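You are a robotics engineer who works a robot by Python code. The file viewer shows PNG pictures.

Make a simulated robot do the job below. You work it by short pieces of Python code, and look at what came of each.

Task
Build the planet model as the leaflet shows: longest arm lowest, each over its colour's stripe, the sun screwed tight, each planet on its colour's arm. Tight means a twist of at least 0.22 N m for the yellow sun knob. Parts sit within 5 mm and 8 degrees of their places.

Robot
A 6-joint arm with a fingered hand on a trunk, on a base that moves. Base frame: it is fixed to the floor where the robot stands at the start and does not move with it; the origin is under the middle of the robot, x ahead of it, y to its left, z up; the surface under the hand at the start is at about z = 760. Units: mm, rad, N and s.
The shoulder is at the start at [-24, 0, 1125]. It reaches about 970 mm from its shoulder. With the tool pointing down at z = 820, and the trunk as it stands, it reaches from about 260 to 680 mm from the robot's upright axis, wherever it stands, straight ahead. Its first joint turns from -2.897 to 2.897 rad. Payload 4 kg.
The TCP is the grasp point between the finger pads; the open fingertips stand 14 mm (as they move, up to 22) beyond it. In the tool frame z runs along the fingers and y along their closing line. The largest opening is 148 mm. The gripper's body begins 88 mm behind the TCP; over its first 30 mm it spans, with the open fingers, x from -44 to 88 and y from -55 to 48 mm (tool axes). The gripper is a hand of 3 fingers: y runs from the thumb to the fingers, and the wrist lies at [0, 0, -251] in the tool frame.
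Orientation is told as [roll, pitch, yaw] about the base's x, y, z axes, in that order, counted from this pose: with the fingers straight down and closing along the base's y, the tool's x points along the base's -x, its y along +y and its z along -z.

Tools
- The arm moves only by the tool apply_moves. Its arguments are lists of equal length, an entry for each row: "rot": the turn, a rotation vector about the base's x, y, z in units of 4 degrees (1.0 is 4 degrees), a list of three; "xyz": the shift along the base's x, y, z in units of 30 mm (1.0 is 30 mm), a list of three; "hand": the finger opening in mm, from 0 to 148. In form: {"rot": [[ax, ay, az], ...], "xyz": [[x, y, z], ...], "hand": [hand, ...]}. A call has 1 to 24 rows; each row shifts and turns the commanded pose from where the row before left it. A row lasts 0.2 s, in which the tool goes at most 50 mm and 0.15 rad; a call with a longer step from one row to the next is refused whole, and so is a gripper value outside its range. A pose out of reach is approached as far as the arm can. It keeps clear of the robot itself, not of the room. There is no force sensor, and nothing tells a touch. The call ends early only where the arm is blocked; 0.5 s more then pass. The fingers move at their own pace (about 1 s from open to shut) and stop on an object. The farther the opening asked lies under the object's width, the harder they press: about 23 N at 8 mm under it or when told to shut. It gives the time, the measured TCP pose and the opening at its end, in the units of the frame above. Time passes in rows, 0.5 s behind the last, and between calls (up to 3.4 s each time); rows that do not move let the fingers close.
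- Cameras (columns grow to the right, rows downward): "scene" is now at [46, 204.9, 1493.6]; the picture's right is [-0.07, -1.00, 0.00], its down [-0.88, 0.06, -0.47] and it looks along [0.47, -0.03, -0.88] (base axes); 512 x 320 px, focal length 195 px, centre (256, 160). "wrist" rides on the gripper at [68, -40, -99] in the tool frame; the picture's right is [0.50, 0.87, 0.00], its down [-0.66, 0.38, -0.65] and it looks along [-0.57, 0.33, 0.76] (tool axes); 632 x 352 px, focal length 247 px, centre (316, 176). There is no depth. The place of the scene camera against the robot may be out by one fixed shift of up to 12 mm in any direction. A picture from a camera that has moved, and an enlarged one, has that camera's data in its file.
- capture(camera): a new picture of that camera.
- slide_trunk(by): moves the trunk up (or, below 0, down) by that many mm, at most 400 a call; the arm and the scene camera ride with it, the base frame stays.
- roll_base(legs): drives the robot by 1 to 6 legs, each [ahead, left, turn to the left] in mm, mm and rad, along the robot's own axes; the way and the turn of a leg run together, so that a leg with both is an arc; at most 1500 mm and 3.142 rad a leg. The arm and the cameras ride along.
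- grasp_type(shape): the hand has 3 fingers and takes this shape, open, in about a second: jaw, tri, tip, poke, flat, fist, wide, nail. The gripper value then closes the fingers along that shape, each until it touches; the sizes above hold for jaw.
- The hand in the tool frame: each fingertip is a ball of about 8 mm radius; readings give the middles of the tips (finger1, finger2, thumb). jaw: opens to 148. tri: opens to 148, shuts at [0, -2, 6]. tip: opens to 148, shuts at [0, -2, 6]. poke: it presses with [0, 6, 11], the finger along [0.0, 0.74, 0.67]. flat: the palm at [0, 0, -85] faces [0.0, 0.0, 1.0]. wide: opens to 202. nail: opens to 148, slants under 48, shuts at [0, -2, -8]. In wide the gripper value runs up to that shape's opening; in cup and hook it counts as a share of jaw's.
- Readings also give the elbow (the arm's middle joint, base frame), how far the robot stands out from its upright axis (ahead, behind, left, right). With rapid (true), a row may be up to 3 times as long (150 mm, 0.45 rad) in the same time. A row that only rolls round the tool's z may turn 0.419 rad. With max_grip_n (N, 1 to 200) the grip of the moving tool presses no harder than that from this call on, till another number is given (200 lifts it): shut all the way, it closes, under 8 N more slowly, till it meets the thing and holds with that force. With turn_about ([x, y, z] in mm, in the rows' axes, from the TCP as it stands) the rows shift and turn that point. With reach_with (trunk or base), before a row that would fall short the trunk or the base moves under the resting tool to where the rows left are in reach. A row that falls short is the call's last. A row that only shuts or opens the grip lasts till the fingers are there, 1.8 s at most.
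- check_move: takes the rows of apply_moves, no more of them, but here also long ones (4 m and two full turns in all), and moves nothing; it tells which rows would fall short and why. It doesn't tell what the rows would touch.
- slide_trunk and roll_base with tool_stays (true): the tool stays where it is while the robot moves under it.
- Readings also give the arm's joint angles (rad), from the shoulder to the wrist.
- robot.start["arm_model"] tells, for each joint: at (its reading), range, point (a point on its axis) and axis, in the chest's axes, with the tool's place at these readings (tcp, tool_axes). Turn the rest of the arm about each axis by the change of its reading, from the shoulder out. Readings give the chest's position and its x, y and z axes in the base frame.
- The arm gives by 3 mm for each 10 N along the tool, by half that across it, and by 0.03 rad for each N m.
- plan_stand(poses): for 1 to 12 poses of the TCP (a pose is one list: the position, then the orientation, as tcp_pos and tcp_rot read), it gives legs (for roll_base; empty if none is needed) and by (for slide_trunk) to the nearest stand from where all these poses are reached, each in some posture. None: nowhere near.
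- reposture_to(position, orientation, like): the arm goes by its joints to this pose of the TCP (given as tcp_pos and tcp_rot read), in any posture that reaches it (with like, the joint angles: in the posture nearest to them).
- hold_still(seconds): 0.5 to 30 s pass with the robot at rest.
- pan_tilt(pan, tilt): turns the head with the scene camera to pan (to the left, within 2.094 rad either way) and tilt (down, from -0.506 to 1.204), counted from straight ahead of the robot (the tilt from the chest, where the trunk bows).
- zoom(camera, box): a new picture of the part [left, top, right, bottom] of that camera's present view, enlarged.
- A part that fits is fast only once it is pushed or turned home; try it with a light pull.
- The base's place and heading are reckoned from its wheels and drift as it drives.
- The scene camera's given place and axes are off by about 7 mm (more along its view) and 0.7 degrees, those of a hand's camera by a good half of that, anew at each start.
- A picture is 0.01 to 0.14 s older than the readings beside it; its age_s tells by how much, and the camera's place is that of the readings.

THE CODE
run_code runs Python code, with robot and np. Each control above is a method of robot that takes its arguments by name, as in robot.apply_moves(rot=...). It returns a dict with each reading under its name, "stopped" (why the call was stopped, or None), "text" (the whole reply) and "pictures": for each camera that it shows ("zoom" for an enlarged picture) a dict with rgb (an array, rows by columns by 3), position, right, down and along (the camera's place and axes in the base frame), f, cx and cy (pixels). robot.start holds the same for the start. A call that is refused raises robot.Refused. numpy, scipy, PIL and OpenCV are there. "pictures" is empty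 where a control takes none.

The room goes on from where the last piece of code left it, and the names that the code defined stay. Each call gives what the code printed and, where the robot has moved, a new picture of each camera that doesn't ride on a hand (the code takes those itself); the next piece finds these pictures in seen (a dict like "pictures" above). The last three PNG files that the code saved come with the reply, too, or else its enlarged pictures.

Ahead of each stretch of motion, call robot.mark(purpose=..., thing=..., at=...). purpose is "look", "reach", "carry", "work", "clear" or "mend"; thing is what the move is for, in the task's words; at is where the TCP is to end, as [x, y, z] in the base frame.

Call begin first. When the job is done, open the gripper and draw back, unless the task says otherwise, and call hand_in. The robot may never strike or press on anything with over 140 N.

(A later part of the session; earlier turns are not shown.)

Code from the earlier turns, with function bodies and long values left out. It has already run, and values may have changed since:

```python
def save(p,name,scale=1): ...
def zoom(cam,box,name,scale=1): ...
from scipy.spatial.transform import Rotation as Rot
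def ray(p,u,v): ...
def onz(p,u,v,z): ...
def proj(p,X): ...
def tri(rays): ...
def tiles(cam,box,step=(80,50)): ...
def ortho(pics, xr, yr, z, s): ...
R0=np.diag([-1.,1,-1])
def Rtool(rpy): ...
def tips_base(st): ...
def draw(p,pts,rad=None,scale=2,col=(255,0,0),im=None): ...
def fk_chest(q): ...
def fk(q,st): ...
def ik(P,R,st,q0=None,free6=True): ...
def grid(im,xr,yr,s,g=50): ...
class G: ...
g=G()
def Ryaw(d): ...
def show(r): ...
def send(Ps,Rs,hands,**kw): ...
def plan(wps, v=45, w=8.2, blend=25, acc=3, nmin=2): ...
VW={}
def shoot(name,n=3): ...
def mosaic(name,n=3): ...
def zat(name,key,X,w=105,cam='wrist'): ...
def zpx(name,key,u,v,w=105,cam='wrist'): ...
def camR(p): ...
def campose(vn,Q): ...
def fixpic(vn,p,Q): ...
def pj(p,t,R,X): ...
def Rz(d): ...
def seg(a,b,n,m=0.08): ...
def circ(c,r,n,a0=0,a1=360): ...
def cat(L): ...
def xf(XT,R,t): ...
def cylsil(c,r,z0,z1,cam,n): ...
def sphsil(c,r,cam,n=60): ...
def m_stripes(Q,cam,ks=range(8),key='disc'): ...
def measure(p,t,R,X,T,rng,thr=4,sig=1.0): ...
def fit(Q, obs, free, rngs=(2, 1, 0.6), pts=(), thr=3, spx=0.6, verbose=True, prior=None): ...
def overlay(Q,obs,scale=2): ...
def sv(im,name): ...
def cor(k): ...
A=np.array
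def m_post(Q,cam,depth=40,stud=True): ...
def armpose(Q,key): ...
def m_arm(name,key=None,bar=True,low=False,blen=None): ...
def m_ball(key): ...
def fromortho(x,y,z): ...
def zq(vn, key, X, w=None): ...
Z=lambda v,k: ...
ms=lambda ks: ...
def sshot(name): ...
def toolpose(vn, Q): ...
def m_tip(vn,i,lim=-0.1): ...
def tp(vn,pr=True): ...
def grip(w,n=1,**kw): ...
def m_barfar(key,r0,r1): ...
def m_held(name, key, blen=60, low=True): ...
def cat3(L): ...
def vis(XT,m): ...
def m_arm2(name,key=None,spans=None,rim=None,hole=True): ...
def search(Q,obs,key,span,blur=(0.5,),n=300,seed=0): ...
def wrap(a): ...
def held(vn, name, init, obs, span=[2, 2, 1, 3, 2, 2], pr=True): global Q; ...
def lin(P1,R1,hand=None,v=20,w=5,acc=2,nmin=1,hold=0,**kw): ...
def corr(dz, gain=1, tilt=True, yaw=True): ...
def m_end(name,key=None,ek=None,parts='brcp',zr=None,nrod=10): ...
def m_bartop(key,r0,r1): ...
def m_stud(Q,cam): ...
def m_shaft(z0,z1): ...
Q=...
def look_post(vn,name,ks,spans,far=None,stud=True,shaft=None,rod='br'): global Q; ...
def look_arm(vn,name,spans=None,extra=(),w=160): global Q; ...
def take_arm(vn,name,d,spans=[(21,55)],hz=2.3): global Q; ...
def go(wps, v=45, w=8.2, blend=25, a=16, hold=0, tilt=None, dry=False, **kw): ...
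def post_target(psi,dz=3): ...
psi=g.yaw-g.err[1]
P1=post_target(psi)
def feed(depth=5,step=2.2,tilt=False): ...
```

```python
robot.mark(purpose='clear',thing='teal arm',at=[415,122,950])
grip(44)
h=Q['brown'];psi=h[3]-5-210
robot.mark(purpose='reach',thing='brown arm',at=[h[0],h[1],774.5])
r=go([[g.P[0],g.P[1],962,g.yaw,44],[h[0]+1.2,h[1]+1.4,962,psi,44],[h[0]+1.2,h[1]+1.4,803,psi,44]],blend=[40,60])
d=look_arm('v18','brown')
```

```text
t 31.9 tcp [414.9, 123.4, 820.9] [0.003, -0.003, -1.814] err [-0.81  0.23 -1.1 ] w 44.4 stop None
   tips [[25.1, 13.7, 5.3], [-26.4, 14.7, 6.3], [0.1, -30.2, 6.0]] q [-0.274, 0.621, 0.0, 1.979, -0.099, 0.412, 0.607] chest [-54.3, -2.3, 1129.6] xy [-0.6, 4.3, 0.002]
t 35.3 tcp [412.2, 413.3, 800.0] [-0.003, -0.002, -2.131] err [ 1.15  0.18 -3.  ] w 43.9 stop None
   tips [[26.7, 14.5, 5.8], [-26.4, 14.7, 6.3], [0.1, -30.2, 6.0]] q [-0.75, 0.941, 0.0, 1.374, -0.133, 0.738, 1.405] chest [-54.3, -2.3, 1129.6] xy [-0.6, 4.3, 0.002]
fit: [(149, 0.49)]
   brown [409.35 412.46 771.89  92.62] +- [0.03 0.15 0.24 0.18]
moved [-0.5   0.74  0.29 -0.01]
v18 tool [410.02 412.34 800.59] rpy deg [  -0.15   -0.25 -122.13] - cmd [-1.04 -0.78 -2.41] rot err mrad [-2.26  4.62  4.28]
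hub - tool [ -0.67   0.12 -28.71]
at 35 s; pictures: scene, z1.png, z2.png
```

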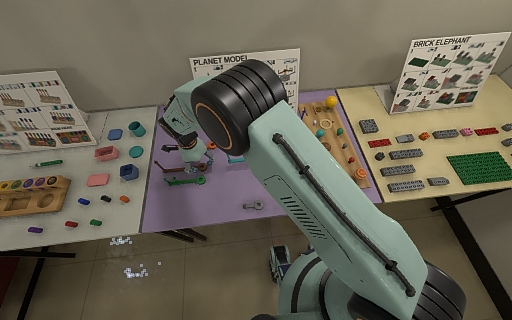

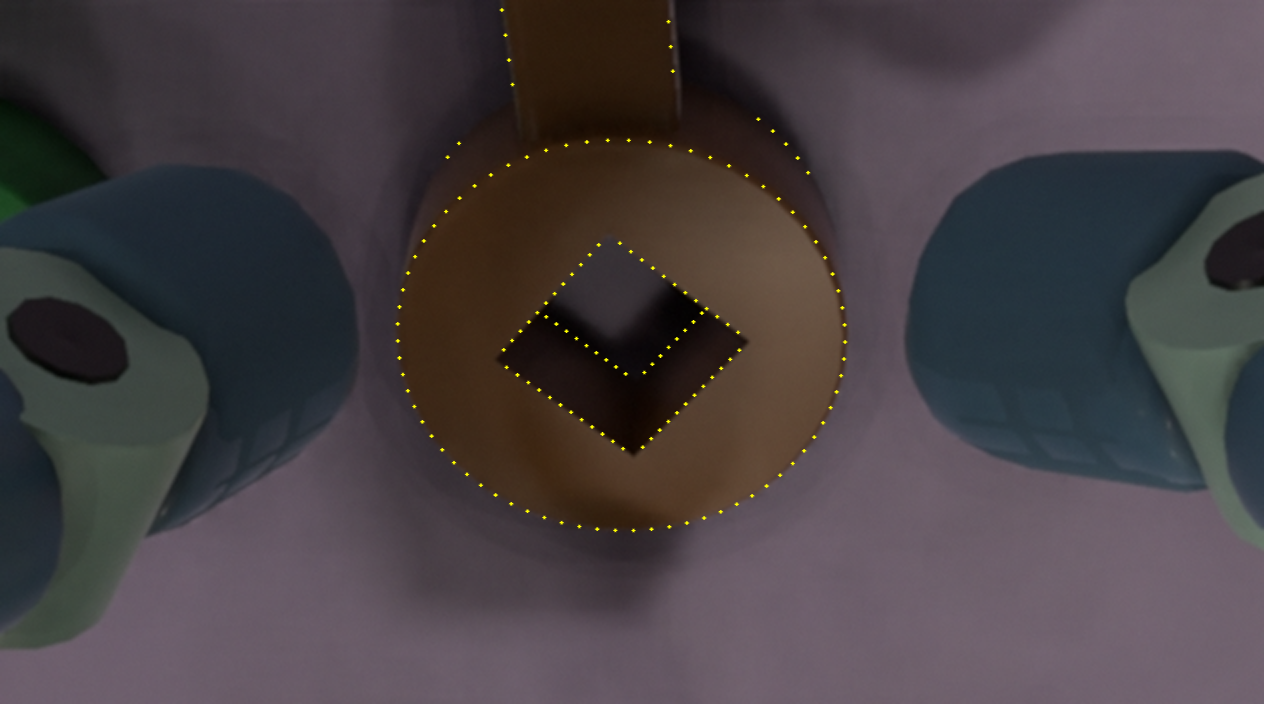

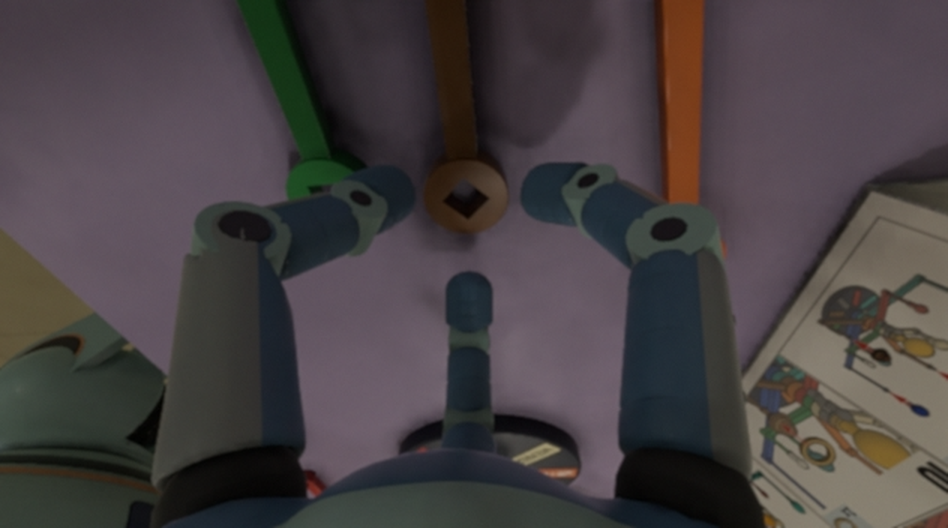

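```python
def take_arm(vn,name,d,spans=[(21,55)],z=774.7):
    global Q
    go([[g.P[0]+d[0],g.P[1]+d[1],z,g.yaw,g.hand,12]])
    grip(20,max_grip_n=20)
    shoot(vn,0);Q['n_'+vn]=np.zeros(6);zpx(vn,'hub',315,135,180)
    P,R=toolpose(vn,Q)
    oh=[(vn,Z(vn,'hub'),m_arm2(name,'h',spans,rim=True))]
    held(vn,name,(A([.5,.3,2.6]),R.T@Rz(Q[name][3])),oh,span=[2.5,2.5,1.2,4,1,1])
    sv(overlay(Q,oh),'z1.png')
take_arm('v19','brown',d)
```

```text
t 36.2 tcp [410.8, 412.8, 776.6] [-0.003, 0.0, -2.13] err [ 0.42 -0.44  1.9 ] w 44.2 stop None
   tips [[26.7, 14.5, 5.8], [-26.4, 14.7, 6.3], [0.1, -30.2, 6.0]] q [-0.749, 0.99, 0.0, 1.356, -0.136, 0.703, 1.41] chest [-54.3, -2.4, 1129.7] xy [-0.6, 4.3, 0.002]
t 37.2 tcp [409.5, 412.3, 774.4] [-0.003, 0.0, -2.13] err [-0.88 -0.94 -0.3 ] w 32.5 stop None
   tips [[19.4, 10.7, 4.9], [-19.6, 11.3, 5.4], [0.4, -21.5, 4.8]] q [-0.749, 0.99, 0.0, 1.36, -0.138, 0.7, 1.41] chest [-54.3, -2.4, 1129.6] xy [-0.6, 4.3, 0.002]
fit: [(119, 0.43)]
   h [411.45 411.79 771.93  92.32  -0.35   0.1 ] +- [0.04 0.2  0.28 0.11 0.31 0.29]
in tool [0.36 1.17 2.14] | hub bottom - post top [  -3.26  289.91 -120.89] yaw err -135.35 tilt deg (x,y) [-0.36  0.08]
at 37 s; pictures: scene, z1.png
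```

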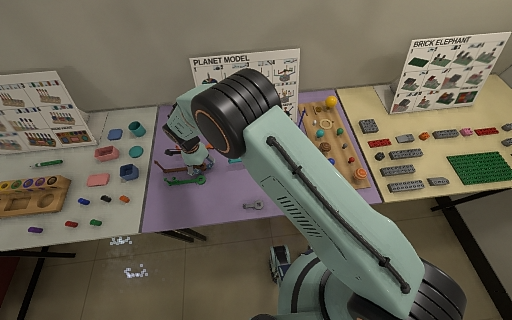

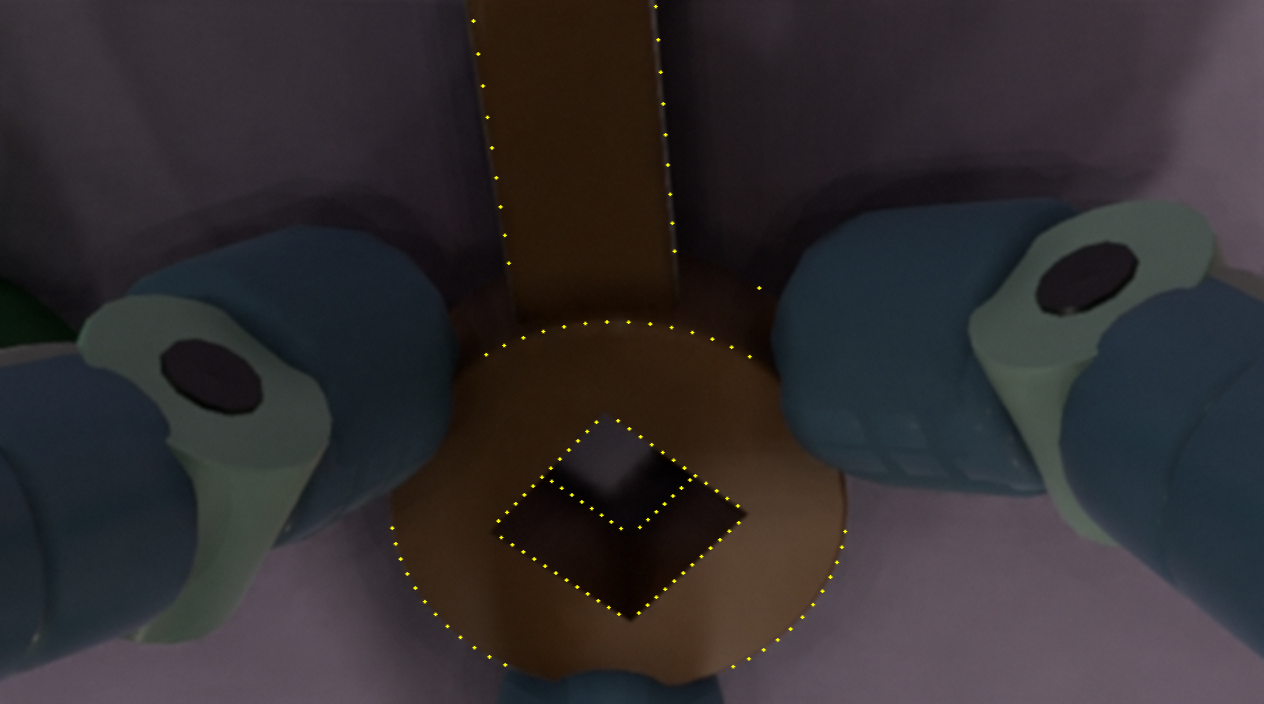

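```python
psi=g.yaw-g.err[1];P1=post_target(psi);print(P1,psi)
robot.mark(purpose='carry',thing='brown arm',at=[P1[0],P1[1],823])
r=go([[g.P[0],g.P[1],962,g.yaw+18,20],[P1[0],P1[1],955,psi,20],[*P1,psi,20,14]],blend=[45,26])
o,oh=look_post('v20','brown',[3,4,6,7],[(21,55)],rod=None)
```

```text
[416.54 121.3  898.56] 12.979380819963467
t 43.1 tcp [415.0, 122.7, 898.3] [-0.001, 0.0, 0.224] err [-1.54  1.4  -0.26] w 33.0 stop None
   tips [[20.2, 12.1, 5.5], [-19.6, 11.3, 5.4], [-0.4, -21.5, 4.8]] q [-0.276, 0.449, 0.0, 1.99, -0.068, 0.578, -1.463] chest [-54.3, -2.3, 1129.6] xy [-0.6, 4.3, 0.002]
fit: [(91, 0.23), (36, 0.36)]
   n_v20 [ 0.06 -0.45 -0.73 -2.03  1.33 -0.24] +- [0.16 0.18 0.4  1.31 1.08 0.72]
v20 tool [415.11 120.72 898.76] rpy deg [ 0.04 -0.14 12.72] - cmd [-1.43 -0.57  0.2 ] rot err mrad [ 1.28 -2.25 -4.55]
fit: [(100, 0.46)]
   h [ 414.72  122.63  896.19 -132.61    0.48    1.4 ] +- [0.17 0.15 0.3  0.11 0.4  0.46]
in tool [-0.03  1.94  2.57] | hub bottom - post top [0.2  0.91 3.37] yaw err -0.28 tilt deg (x,y) [-1.31 -0.7 ]
at 43 s; pictures: scene, z1.png, z2.png
```

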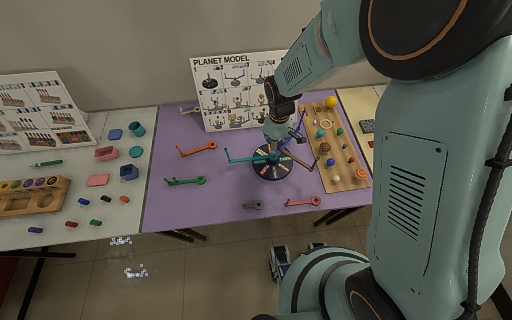

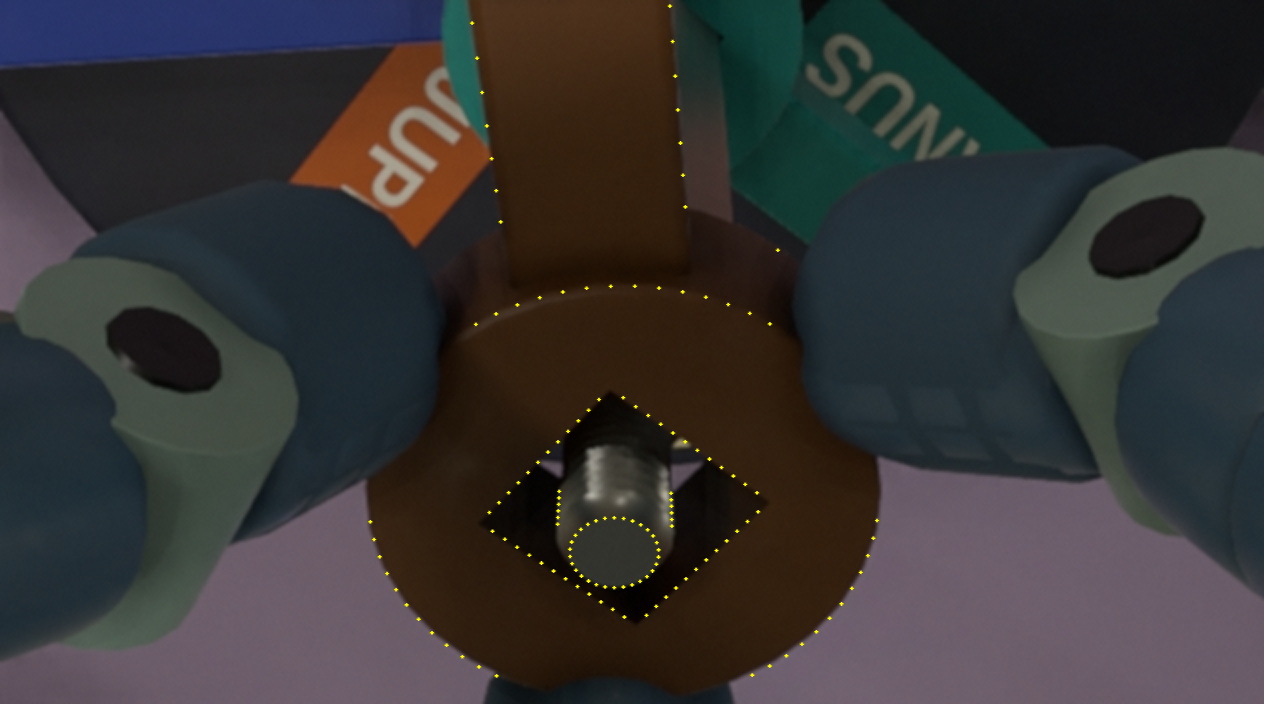

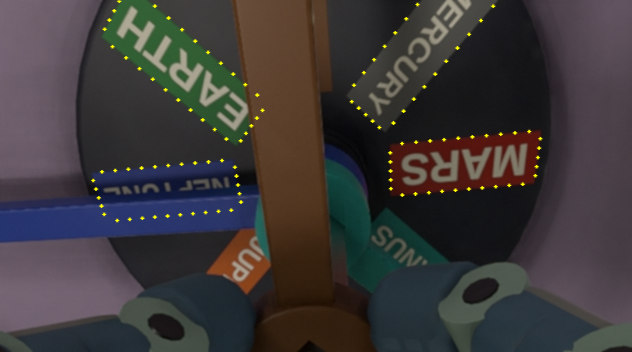

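```python
g.err=(A([0.1,0.8,3.5]),g.err[1],g.err[2])
feed()
o,oh=look_post('v21','brown',[3,4,6],[(21,55)],rod=None)
```

```text
t 44.4 tcp [415.8, 121.5, 888.8] [0.001, 0.001, 0.234] err [-0.65  1.   -1.26] w 33.0 stop None
   tips [[20.7, 13.4, 5.3], [-19.6, 11.3, 5.4], [-0.7, -21.5, 4.1]] q [-0.272, 0.468, 0.0, 1.991, -0.068, 0.555, -1.475] chest [-54.3, -2.3, 1129.6] xy [-0.6, 4.3, 0.002]
fit: [(73, 0.31), (39, 0.26)]
   n_v21 [-0.4   0.05 -0.25 -2.62  0.57 -0.01] +- [0.18 0.21 0.43 1.52 1.35 0.87]
v21 tool [415.68 119.77 888.87] rpy deg [ 0.08 -0.08 13.29] - cmd [-0.77 -0.73 -1.19] rot err mrad [ 1.6  -1.07  0.57]
fit: [(95, 0.43)]
   h [ 415.32  122.25  886.33 -132.88    0.97   -0.72] +- [0.16 0.15 0.28 0.12 0.35 0.44]
in tool [-0.21  2.49  2.55] | hub bottom - post top [ 0.58  0.14 -6.49] yaw err -0.56 tilt deg (x,y) [-0.22  1.19]
at 44 s; pictures: scene, z1.png, z2.png
```

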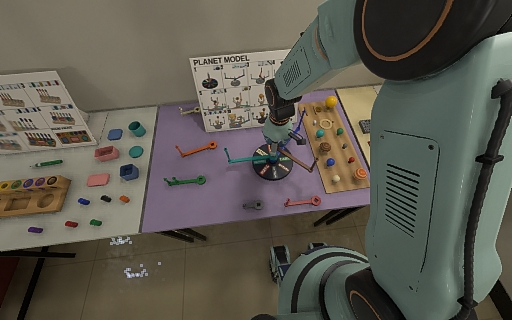

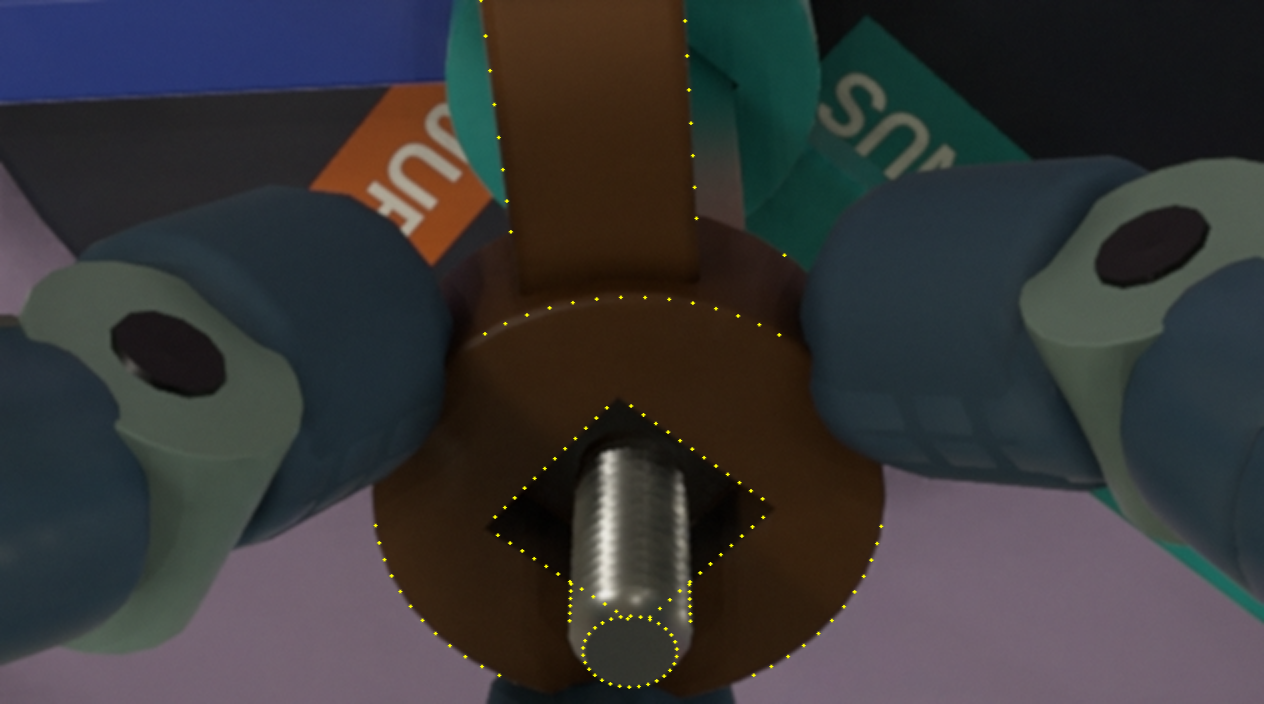

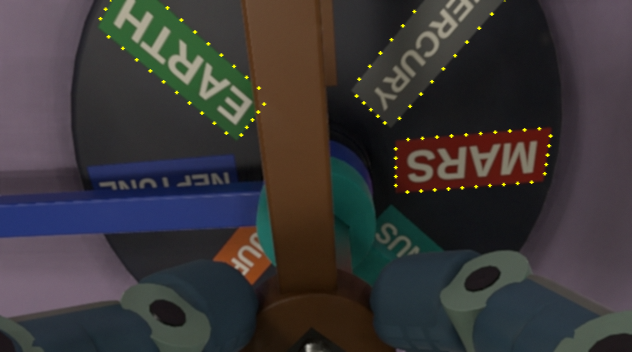

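```python
robot.mark(purpose='work',thing='brown arm',at=[415.5,120.5,824])
x,y=g.P[0]-.5,g.P[1]+.4
r=go([[x,y,838,g.yaw,20,16],[x,y,821,g.yaw,20,5]],blend=1)
o,oh=look_post('v22','brown',[3,4,6],[(21,55)],rod=None,stud=False)
sshot('s22');save(zq('s22','a',[430,130,820],130),'z3.png',2)
```

```text
t 46.3 tcp [413.8, 120.9, 822.7] [0.001, -0.001, 0.234] err [-2.15  0.    1.7 ] w 33.5 stop None
   tips [[20.4, 11.9, 5.1], [-19.5, 11.7, 5.2], [-0.7, -21.5, 4.1]] q [-0.269, 0.618, 0.0, 1.981, -0.087, 0.415, -1.457] chest [-54.7, -2.5, 1129.7] xy [-0.6, 4.3, 0.002]
fit: [(58, 0.12)]
   n_v22 [-0.08  1.5   0.2  -0.82 -0.14 -0.01] +- [0.39 0.38 0.33 2.35 2.18 1.27]
v22 tool [415.31 120.05 823.1 ] rpy deg [ 0.05 -0.12 13.33] - cmd [-0.64 -0.85  2.1 ] rot err mrad [ 1.36 -1.82  1.21]
fit: [(83, 0.52)]
   h [ 414.53  122.07  821.78 -131.83   -0.63    0.32] +- [0.17 0.16 0.3  0.14 0.37 0.44]
in tool [0.3  2.14 1.33] | hub bottom - post top [ -0.3    0.34 -71.04] yaw err 0.50 tilt deg (x,y) [ 0.26 -0.65]
at 46 s; pictures: scene, z1.png, z2.png, z3.png
```

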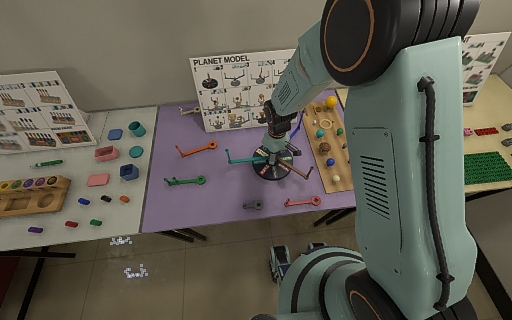

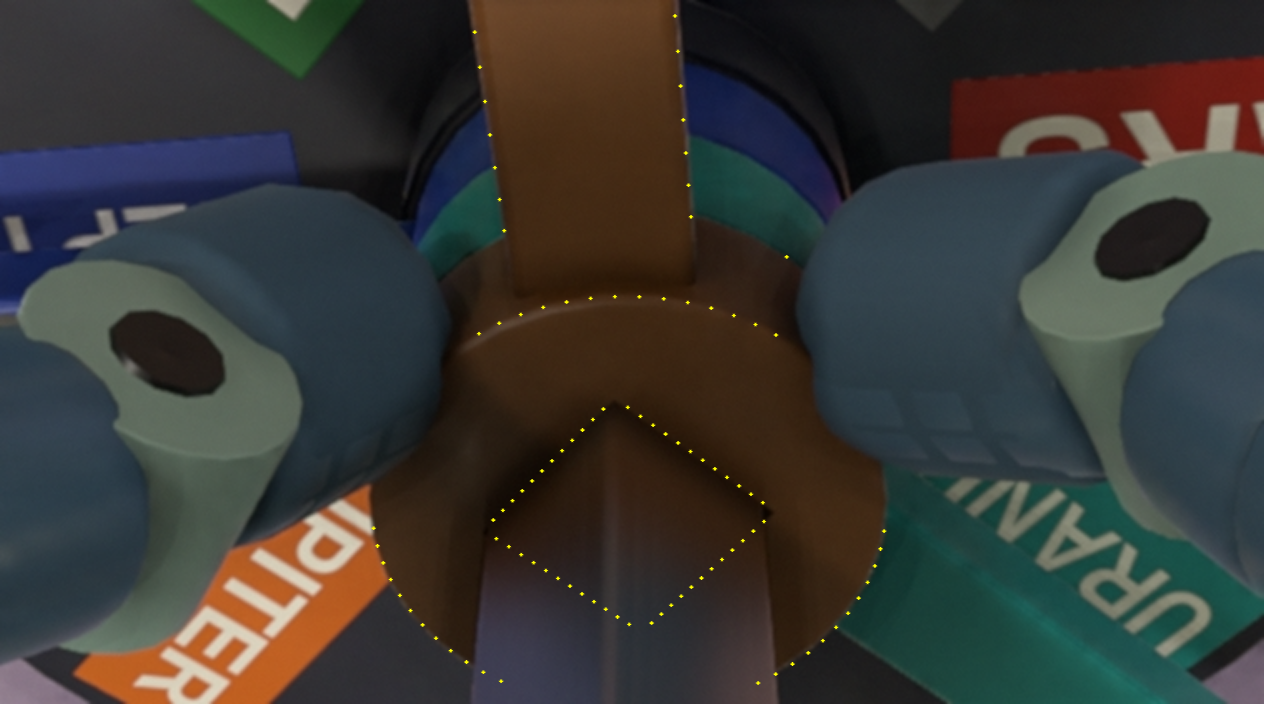

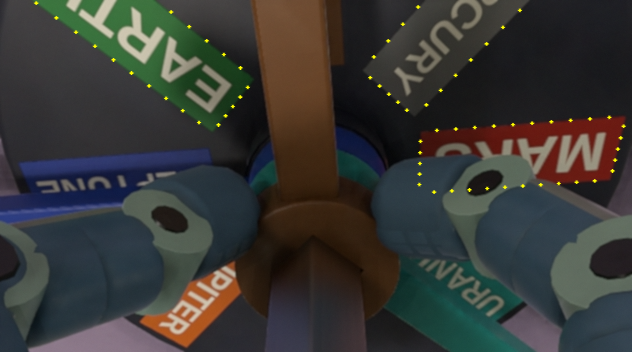

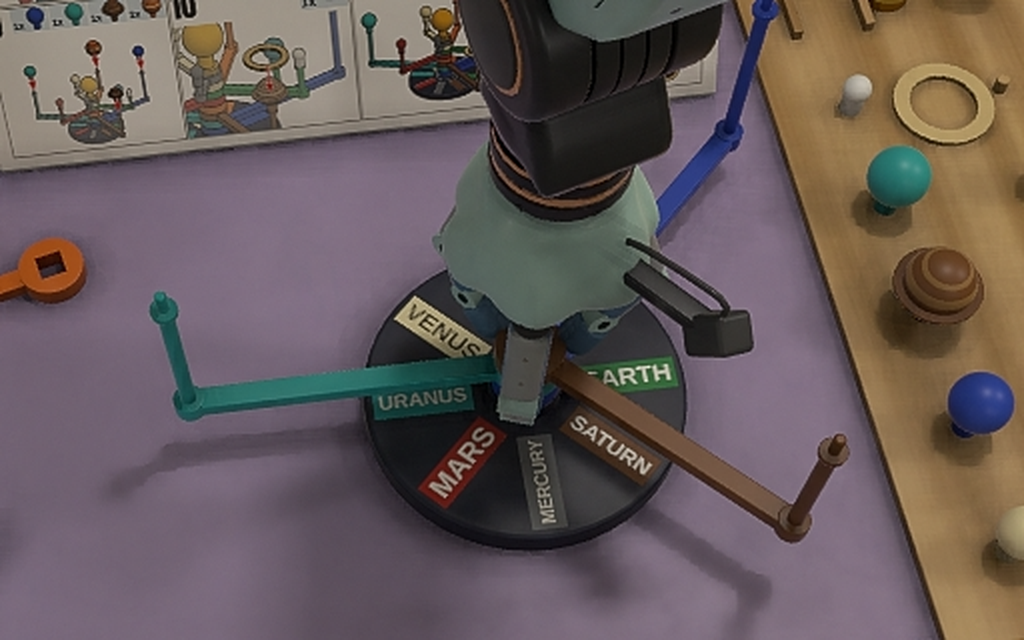

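```python
def release(w=44,up=2.5,n=2):
    return send([g.P+[0,0,up]]*n,[g.R]*n,[w]*n)
robot.mark(purpose='clear',thing='brown arm',at=[415,122,950])
release()
h=Q['orange'];psi=h[3]+10-90
robot.mark(purpose='reach',thing='orange arm',at=[h[0],h[1],774.5])
r=go([[g.P[0],g.P[1],955,g.yaw,44],[h[0]+1,h[1]+1,935,psi,44],[h[0]+1,h[1]+1,803,psi,44,30]],blend=[32,50])
d=look_arm('v23','orange')
```

```text
t 47.1 tcp [414.3, 122.1, 823.3] [0.001, 0.001, 0.234] err [-1.65  1.2  -0.2 ] w 41.2 stop None
   tips [[23.5, 14.0, 5.1], [-23.5, 13.8, 5.4], [-0.2, -26.0, 5.5]] q [-0.269, 0.618, 0.0, 1.981, -0.089, 0.415, -1.456] chest [-54.2, -2.3, 1129.5] xy [-0.6, 4.3, 0.002]
t 50.5 tcp [513.6, 373.6, 800.8] [0.001, -0.001, 0.486] err [-0.32 -0.19 -2.2 ] w 44.6 stop None
   tips [[25.1, 15.2, 6.0], [-24.5, 15.3, 5.7], [0.4, -30.2, 5.6]] q [-0.604, 1.058, 0.0, 1.077, -0.096, 0.897, -1.396] chest [-54.2, -2.3, 1129.6] xy [-0.6, 4.3, 0.002]
fit: [(192, 0.49)]
   orange [511.81 374.33 771.89 108.08] +- [0.06 0.09 0.18 0.1 ]
moved [-1.11  1.54  0.31  0.39]
v23 tool [511.63 373.13 801.01] rpy deg [ 0.04 -0.15 27.68] - cmd [-2.29 -0.65 -1.99] rot err mrad [ 1.85 -2.02 -0.21]
hub - tool [  0.18   1.2  -29.12]
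at 51 s; pictures: scene, z1.png, z2.png
```

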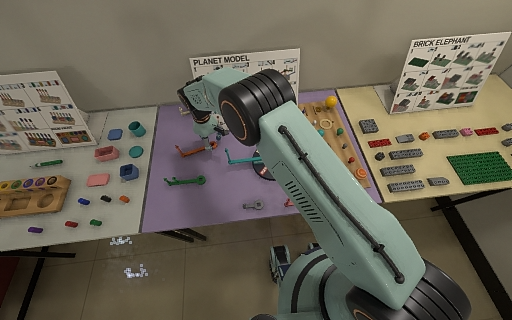

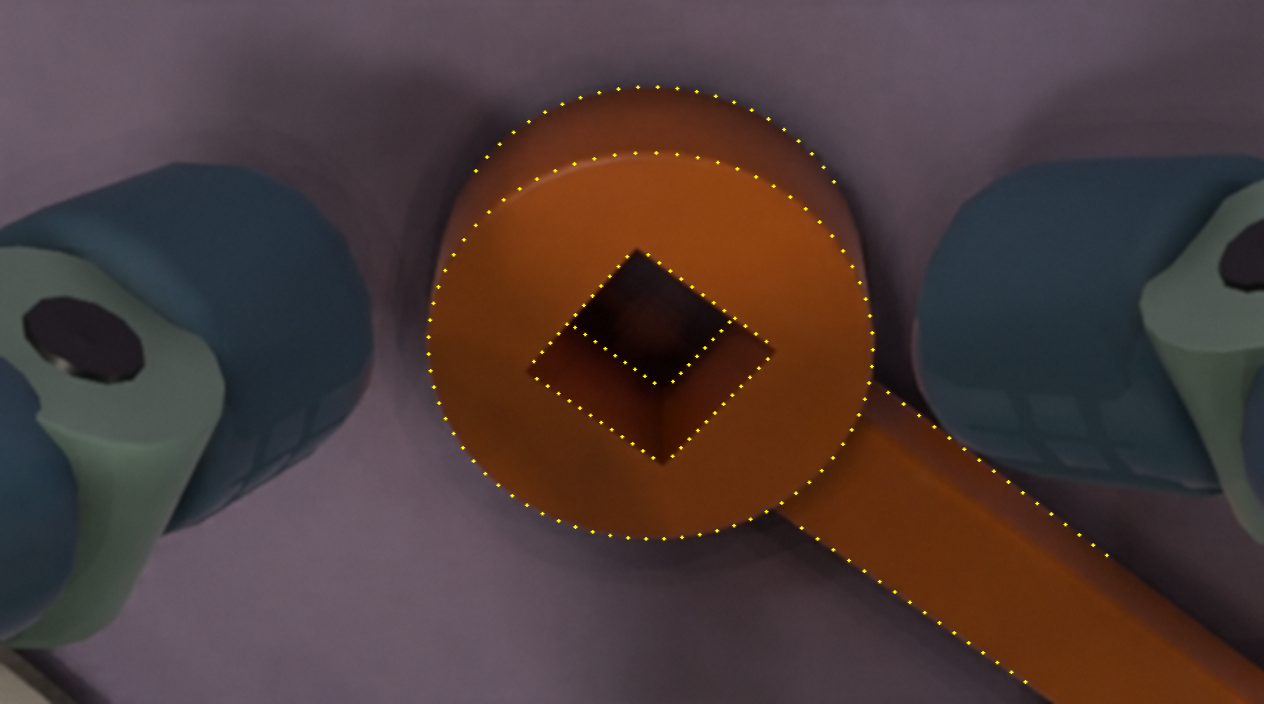

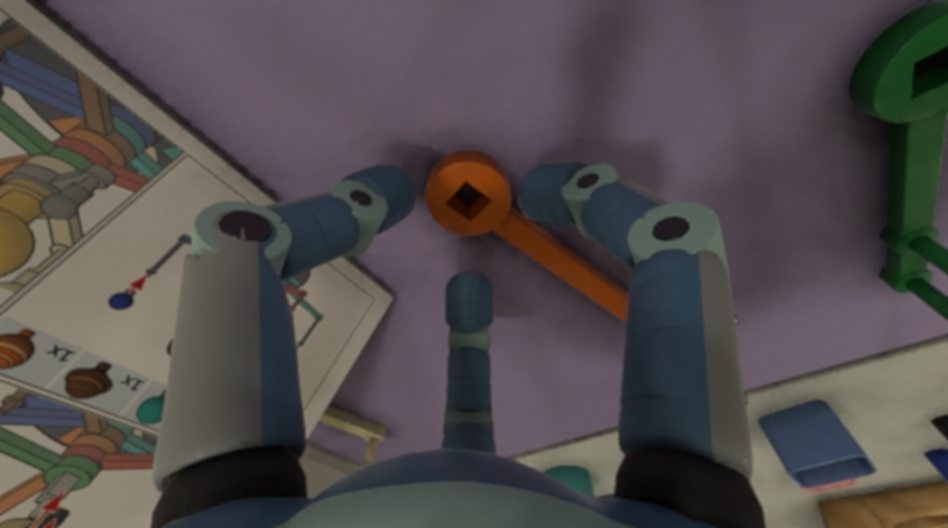

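```python
take_arm('v24','orange',d)
save(VW['v24']['full'],'z2.png',1.5)
```

```text
t 51.4 tcp [512.4, 374.9, 774.7] [0.001, -0.003, 0.486] err [-1.7  -0.09  0.  ] w 45.0 stop None
   tips [[25.4, 14.4, 4.9], [-24.5, 15.3, 5.7], [0.4, -30.2, 5.6]] q [-0.602, 1.115, 0.0, 1.04, -0.098, 0.876, -1.395] chest [-54.5, -2.4, 1129.7] xy [-0.6, 4.3, 0.002]
t 52.1 tcp [512.6, 375.0, 774.7] [0.001, -0.003, 0.486] err [-1.5   0.01  0.  ] w 32.1 stop None
   tips [[20.8, 11.7, 5.2], [-19.1, 11.3, 5.4], [0.0, -22.6, 6.1]] q [-0.602, 1.115, 0.0, 1.038, -0.098, 0.876, -1.395] chest [-54.5, -2.4, 1129.6] xy [-0.6, 4.3, 0.002]
fit: [(135, 0.41)]
   h [511.54 374.75 771.75 108.39   0.42   0.19] +- [0.08 0.12 0.21 0.19 0.29 0.31]
in tool [0.68 0.69 2.76] | hub bottom - post top [  96.69  252.83 -121.07] yaw err 105.71 tilt deg (x,y) [0.34 0.31]
at 52 s; pictures: scene, z1.png, z2.png
```

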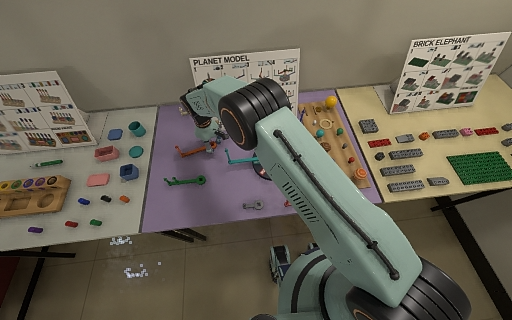

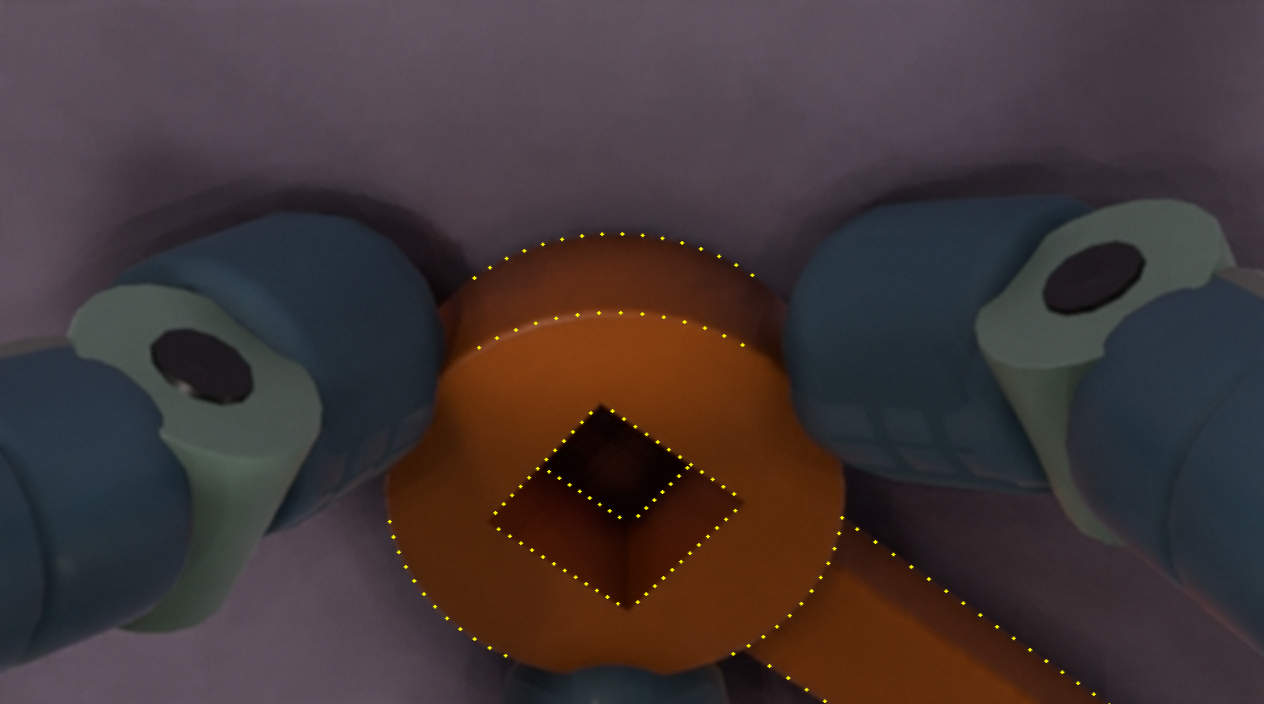

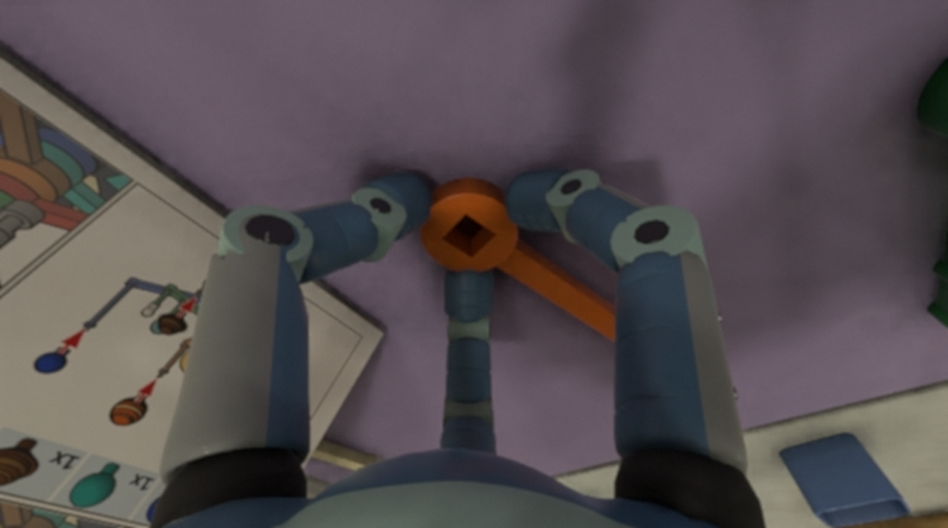

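```python
psi=g.yaw-g.err[1];P1=post_target(psi);print(P1,psi)
robot.mark(purpose='carry',thing='orange arm',at=[P1[0],P1[1],836])
r=go([[g.P[0],g.P[1],950,g.yaw-20,20],[P1[0],P1[1],955,psi,20],[*P1,psi,20,14]],blend=[50,26])
o,oh=look_post('v25','orange',[1,3,4],[(21,50)],rod=None,shaft=(55,65))
```

```text
[415.4  121.55 899.18] -78.0226987047563
t 56.6 tcp [414.1, 122.6, 898.4] [0.0, -0.004, -1.358] err [-1.3   1.05 -0.78] w 33.3 stop None
   tips [[20.4, 11.4, 4.9], [-19.2, 11.1, 5.1], [0.0, -21.4, 4.9]] q [-0.279, 0.449, 0.0, 1.993, -0.073, 0.574, 0.126] chest [-54.3, -2.3, 1129.6] xy [-0.6, 4.3, 0.002]
fit: [(70, 0.19), (40, 0.46), (34, 0.18)]
   n_v25 [-0.42  0.16  0.48 -2.51  0.22  1.16] +- [0.17 0.18 0.39 1.36 1.16 0.86]
v25 tool [413.24 121.43 897.93] rpy deg [  0.12  -0.33 -77.84] - cmd [-2.16 -0.12 -1.25] rot err mrad [-5.24 -3.24  3.21]
fit: [(120, 0.23)]
   h [414.2  122.23 896.1    2.03   0.64   1.34] +- [0.09 0.1  0.19 0.19 0.27 0.32]
in tool [0.59 1.1  1.83] | hub bottom - post top [-0.86  0.49  3.28] yaw err -0.64 tilt deg (x,y) [ 1.36 -0.59]
at 57 s; pictures: scene, z1.png, z2.png
```

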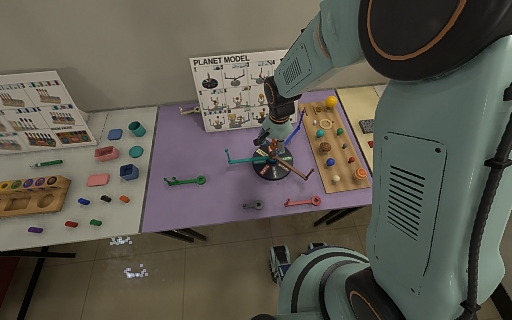

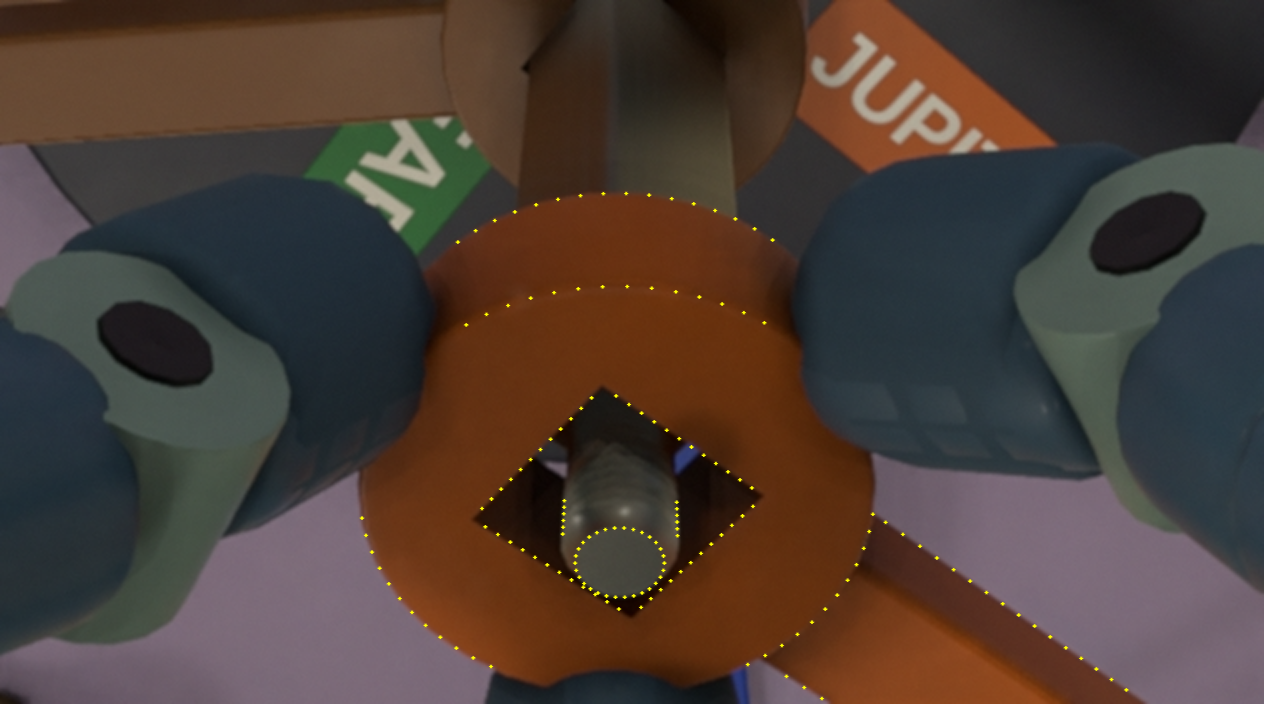

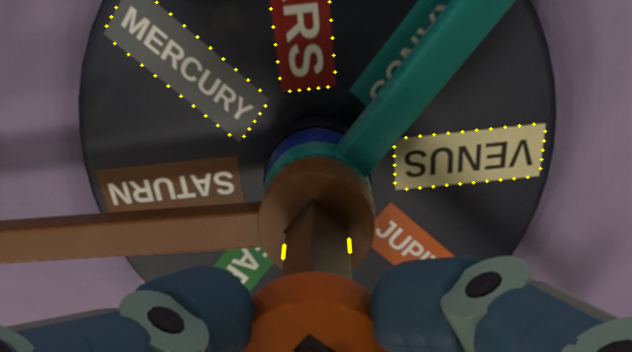

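```python
g.err=(A([-0.65,0.3,3.0]),-0.4,g.err[2])
feed()
o,oh=look_post('v26','orange',[1,3,4],[(21,50)],rod=None)
```

```text
t 57.7 tcp [414.5, 121.5, 890.0] [0.0, -0.004, -1.358] err [-1.55  0.26 -1.18] w 33.3 stop None
   tips [[20.4, 11.4, 4.9], [-19.2, 11.1, 5.1], [0.0, -21.4, 4.9]] q [-0.278, 0.468, 0.0, 1.99, -0.075, 0.559, 0.126] chest [-54.2, -2.3, 1129.6] xy [-0.6, 4.3, 0.002]
fit: [(70, 0.17), (40, 0.39)]
   n_v26 [-0.97  0.08  0.67 -1.74 -0.16 -0.5 ] +- [0.17 0.19 0.39 1.44 1.24 0.85]
v26 tool [414.28 121.32 889.98] rpy deg [  0.11  -0.29 -77.79] - cmd [-1.77  0.07 -1.2 ] rot err mrad [-4.6  -2.9  -2.85]
fit: [(115, 0.24)]
   h [415.11 122.14 888.18   2.08   0.8    1.63] +- [0.09 0.1  0.19 0.19 0.27 0.31]
in tool [0.64 0.98 1.79] | hub bottom - post top [-0.01  0.43 -4.63] yaw err -0.59 tilt deg (x,y) [ 1.66 -0.74]
at 58 s; pictures: scene, z1.png, z2.png
```

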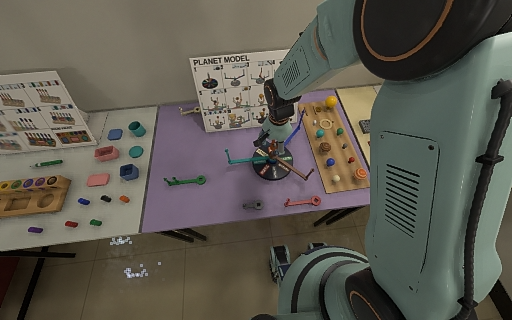

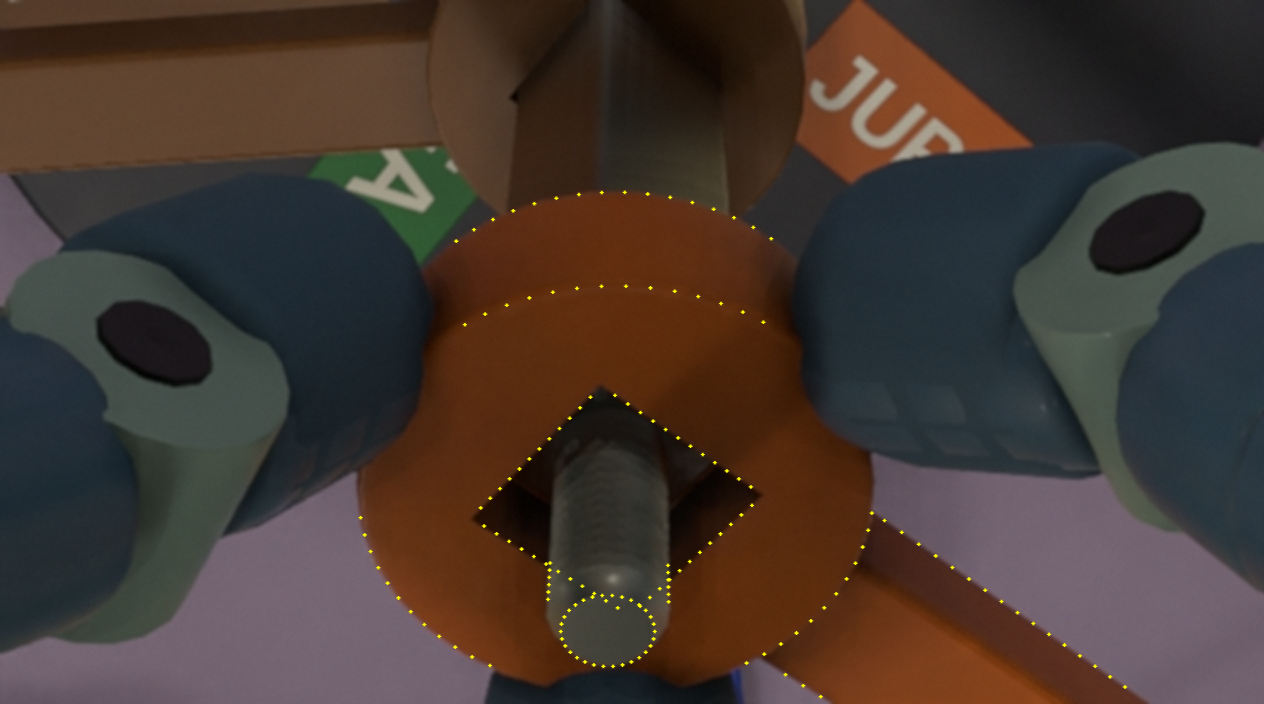

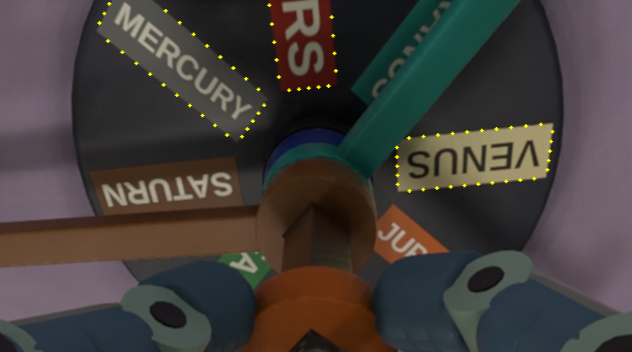

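```python
robot.mark(purpose='work',thing='orange arm',at=[415.5,121,836])
x,y=g.P[0]-.2,g.P[1]-.2
r=go([[x,y,842,g.yaw,20,16],[x,y,833.5,g.yaw,20,5]],blend=1)
o,oh=look_post('v27','orange',[1,3,4],[(21,50)],rod=None,stud=False)
# plan the next stand with the kinematic model
def reach(P,yaw,dx=0,dy=0,dz=0,th=0):
    s=dict(g.st);Rb=Rz(th);xy=A([*s['robot x, y, heading'][:2],0]);s['chest position']=Rb@(A(s['chest position'])-xy)+xy+[dx,dy,dz];s['chest axes']=A(s['chest axes'])@Rb.T
    d=A(P[:2])-s['chest position'][:2];a_=np.arctan2(d[1],d[0])-np.radians(th)
    return ik(A(P,float),Ryaw(yaw),s,q0=[-a_,.6,0,1.8,0,.5,-1.5+a_-np.radians(yaw)])
for dx,dy in ((0,0),(0,250),(50,430),(40,480),(60,380)):
    print(dx,dy)
    for k in ('red','green','cream','grey'):
        q,e=reach(Q[k][:3]+[0,0,3],0,dx,dy);print('  ',k,q,round(e,1))
    q,e=reach([415,122,900],0,dx,dy);print('   post',q,round(e,1))
```

```text
t 59.1 tcp [414.9, 121.6, 834.0] [0.004, -0.003, -1.356] err [-0.95  0.56  0.5 ] w 32.9 stop None
   tips [[20.4, 11.4, 4.9], [-19.2, 11.1, 5.1], [0.0, -21.4, 4.9]] q [-0.272, 0.59, 0.0, 1.986, -0.093, 0.438, 0.14] chest [-54.7, -2.4, 1129.7] xy [-0.6, 4.3, 0.002]
fit: [(54, 0.17)]
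   n_v27 [ 0.17 -0.32  0.49 -0.07 -0.14 -0.53] +- [0.42 0.41 0.35 2.37 2.18 1.3 ]
v27 tool [414.54 121.02 835.27] rpy deg [  0.09  -0.24 -77.74] - cmd [-1.31 -0.02  1.77] rot err mrad [-3.82 -2.46 -2.02]
fit: [(91, 0.46)]
   h [414.64 122.03 835.05   2.56   3.04   0.78] +- [0.11 0.12 0.23 0.24 0.3  0.37]
in tool [0.97 0.31 0.22] | hub bottom - post top [ -0.32   0.78 -57.75] yaw err -0.11 tilt deg (x,y) [ 0.91 -3.  ]
0 0
   red [ 0.07  0.62  0.    2.56 -0.05 -0.17 -1.59] 0.0
   green [-0.82  0.93  0.    1.54 -0.17  0.6  -0.61] 0.0
   cream [-0.54  1.51  0.    0.21 -0.07  0.95 -1.01] 99.2
   grey [-0.62  0.65  0.    2.37 -1.46  0.08  0.51] 0.0
   post [-0.28  0.45  0.    1.99 -0.07  0.58 -1.24] 0.0
0 250
   red [ 0.78  0.69  0.    2.22  0.62  0.16 -2.96] 0.0
   green [-0.41  0.7   0.    2.1  -0.23  0.23 -0.94] 0.0
   cream [-0.27  1.48  0.    0.21 -0.04  1.19 -1.3 ] 34.4
   grey [ 0.2   0.62  0.    2.55 -0.16 -0.16 -1.61] 0.0
   post [ 0.28  0.45  0.    1.98  0.07  0.58 -1.91] 0.0
50 430
   red [ 1.11  0.86  0.    1.8   0.28  0.44 -2.93] 0.0
   green [ 0.04  0.63  0.    2.37  0.39  0.01 -2.  ] 0.0
   cream [-0.03  1.24  0.    0.71 -0.01  1.06 -1.53] 0.0
   grey [ 0.81  0.67  0.    2.41  1.8   0.1  -4.18] 0.0
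   post [ 0.67  0.54  0.    1.84  0.13  0.66 -2.35] 0.0
40 480
   red [ 1.13  0.93  0.    1.61  0.23  0.56 -2.9 ] 0.0
   green [ 0.18  0.64  0.    2.32  0.42  0.06 -2.17] 0.0
   cream [ 0.04  1.3   0.    0.58  0.01  1.13 -1.61] 0.0
   grey [ 0.88  0.69  0.    2.27  0.83  0.14 -3.28] 0.0
   post [ 0.74  0.62  0.    1.69  0.13  0.74 -2.4 ] 0.0
60 380
   red [ 1.08  0.79  0.    1.98  0.37  0.32 -3.  ] 0.0
   green [-0.11  0.63  0.    2.39  1.   -0.02 -2.46] 0.0
   cream [-0.11  1.21  0.    0.77 -0.02  1.02 -1.46] 0.0
   grey [ 0.71  0.65  0.    2.53  2.59  0.17 -4.88] 0.0
   post [ 0.6   0.47  0.    1.98  0.13  0.59 -2.28] 0.0
at 59 s; pictures: scene, z1.png, z2.png
```

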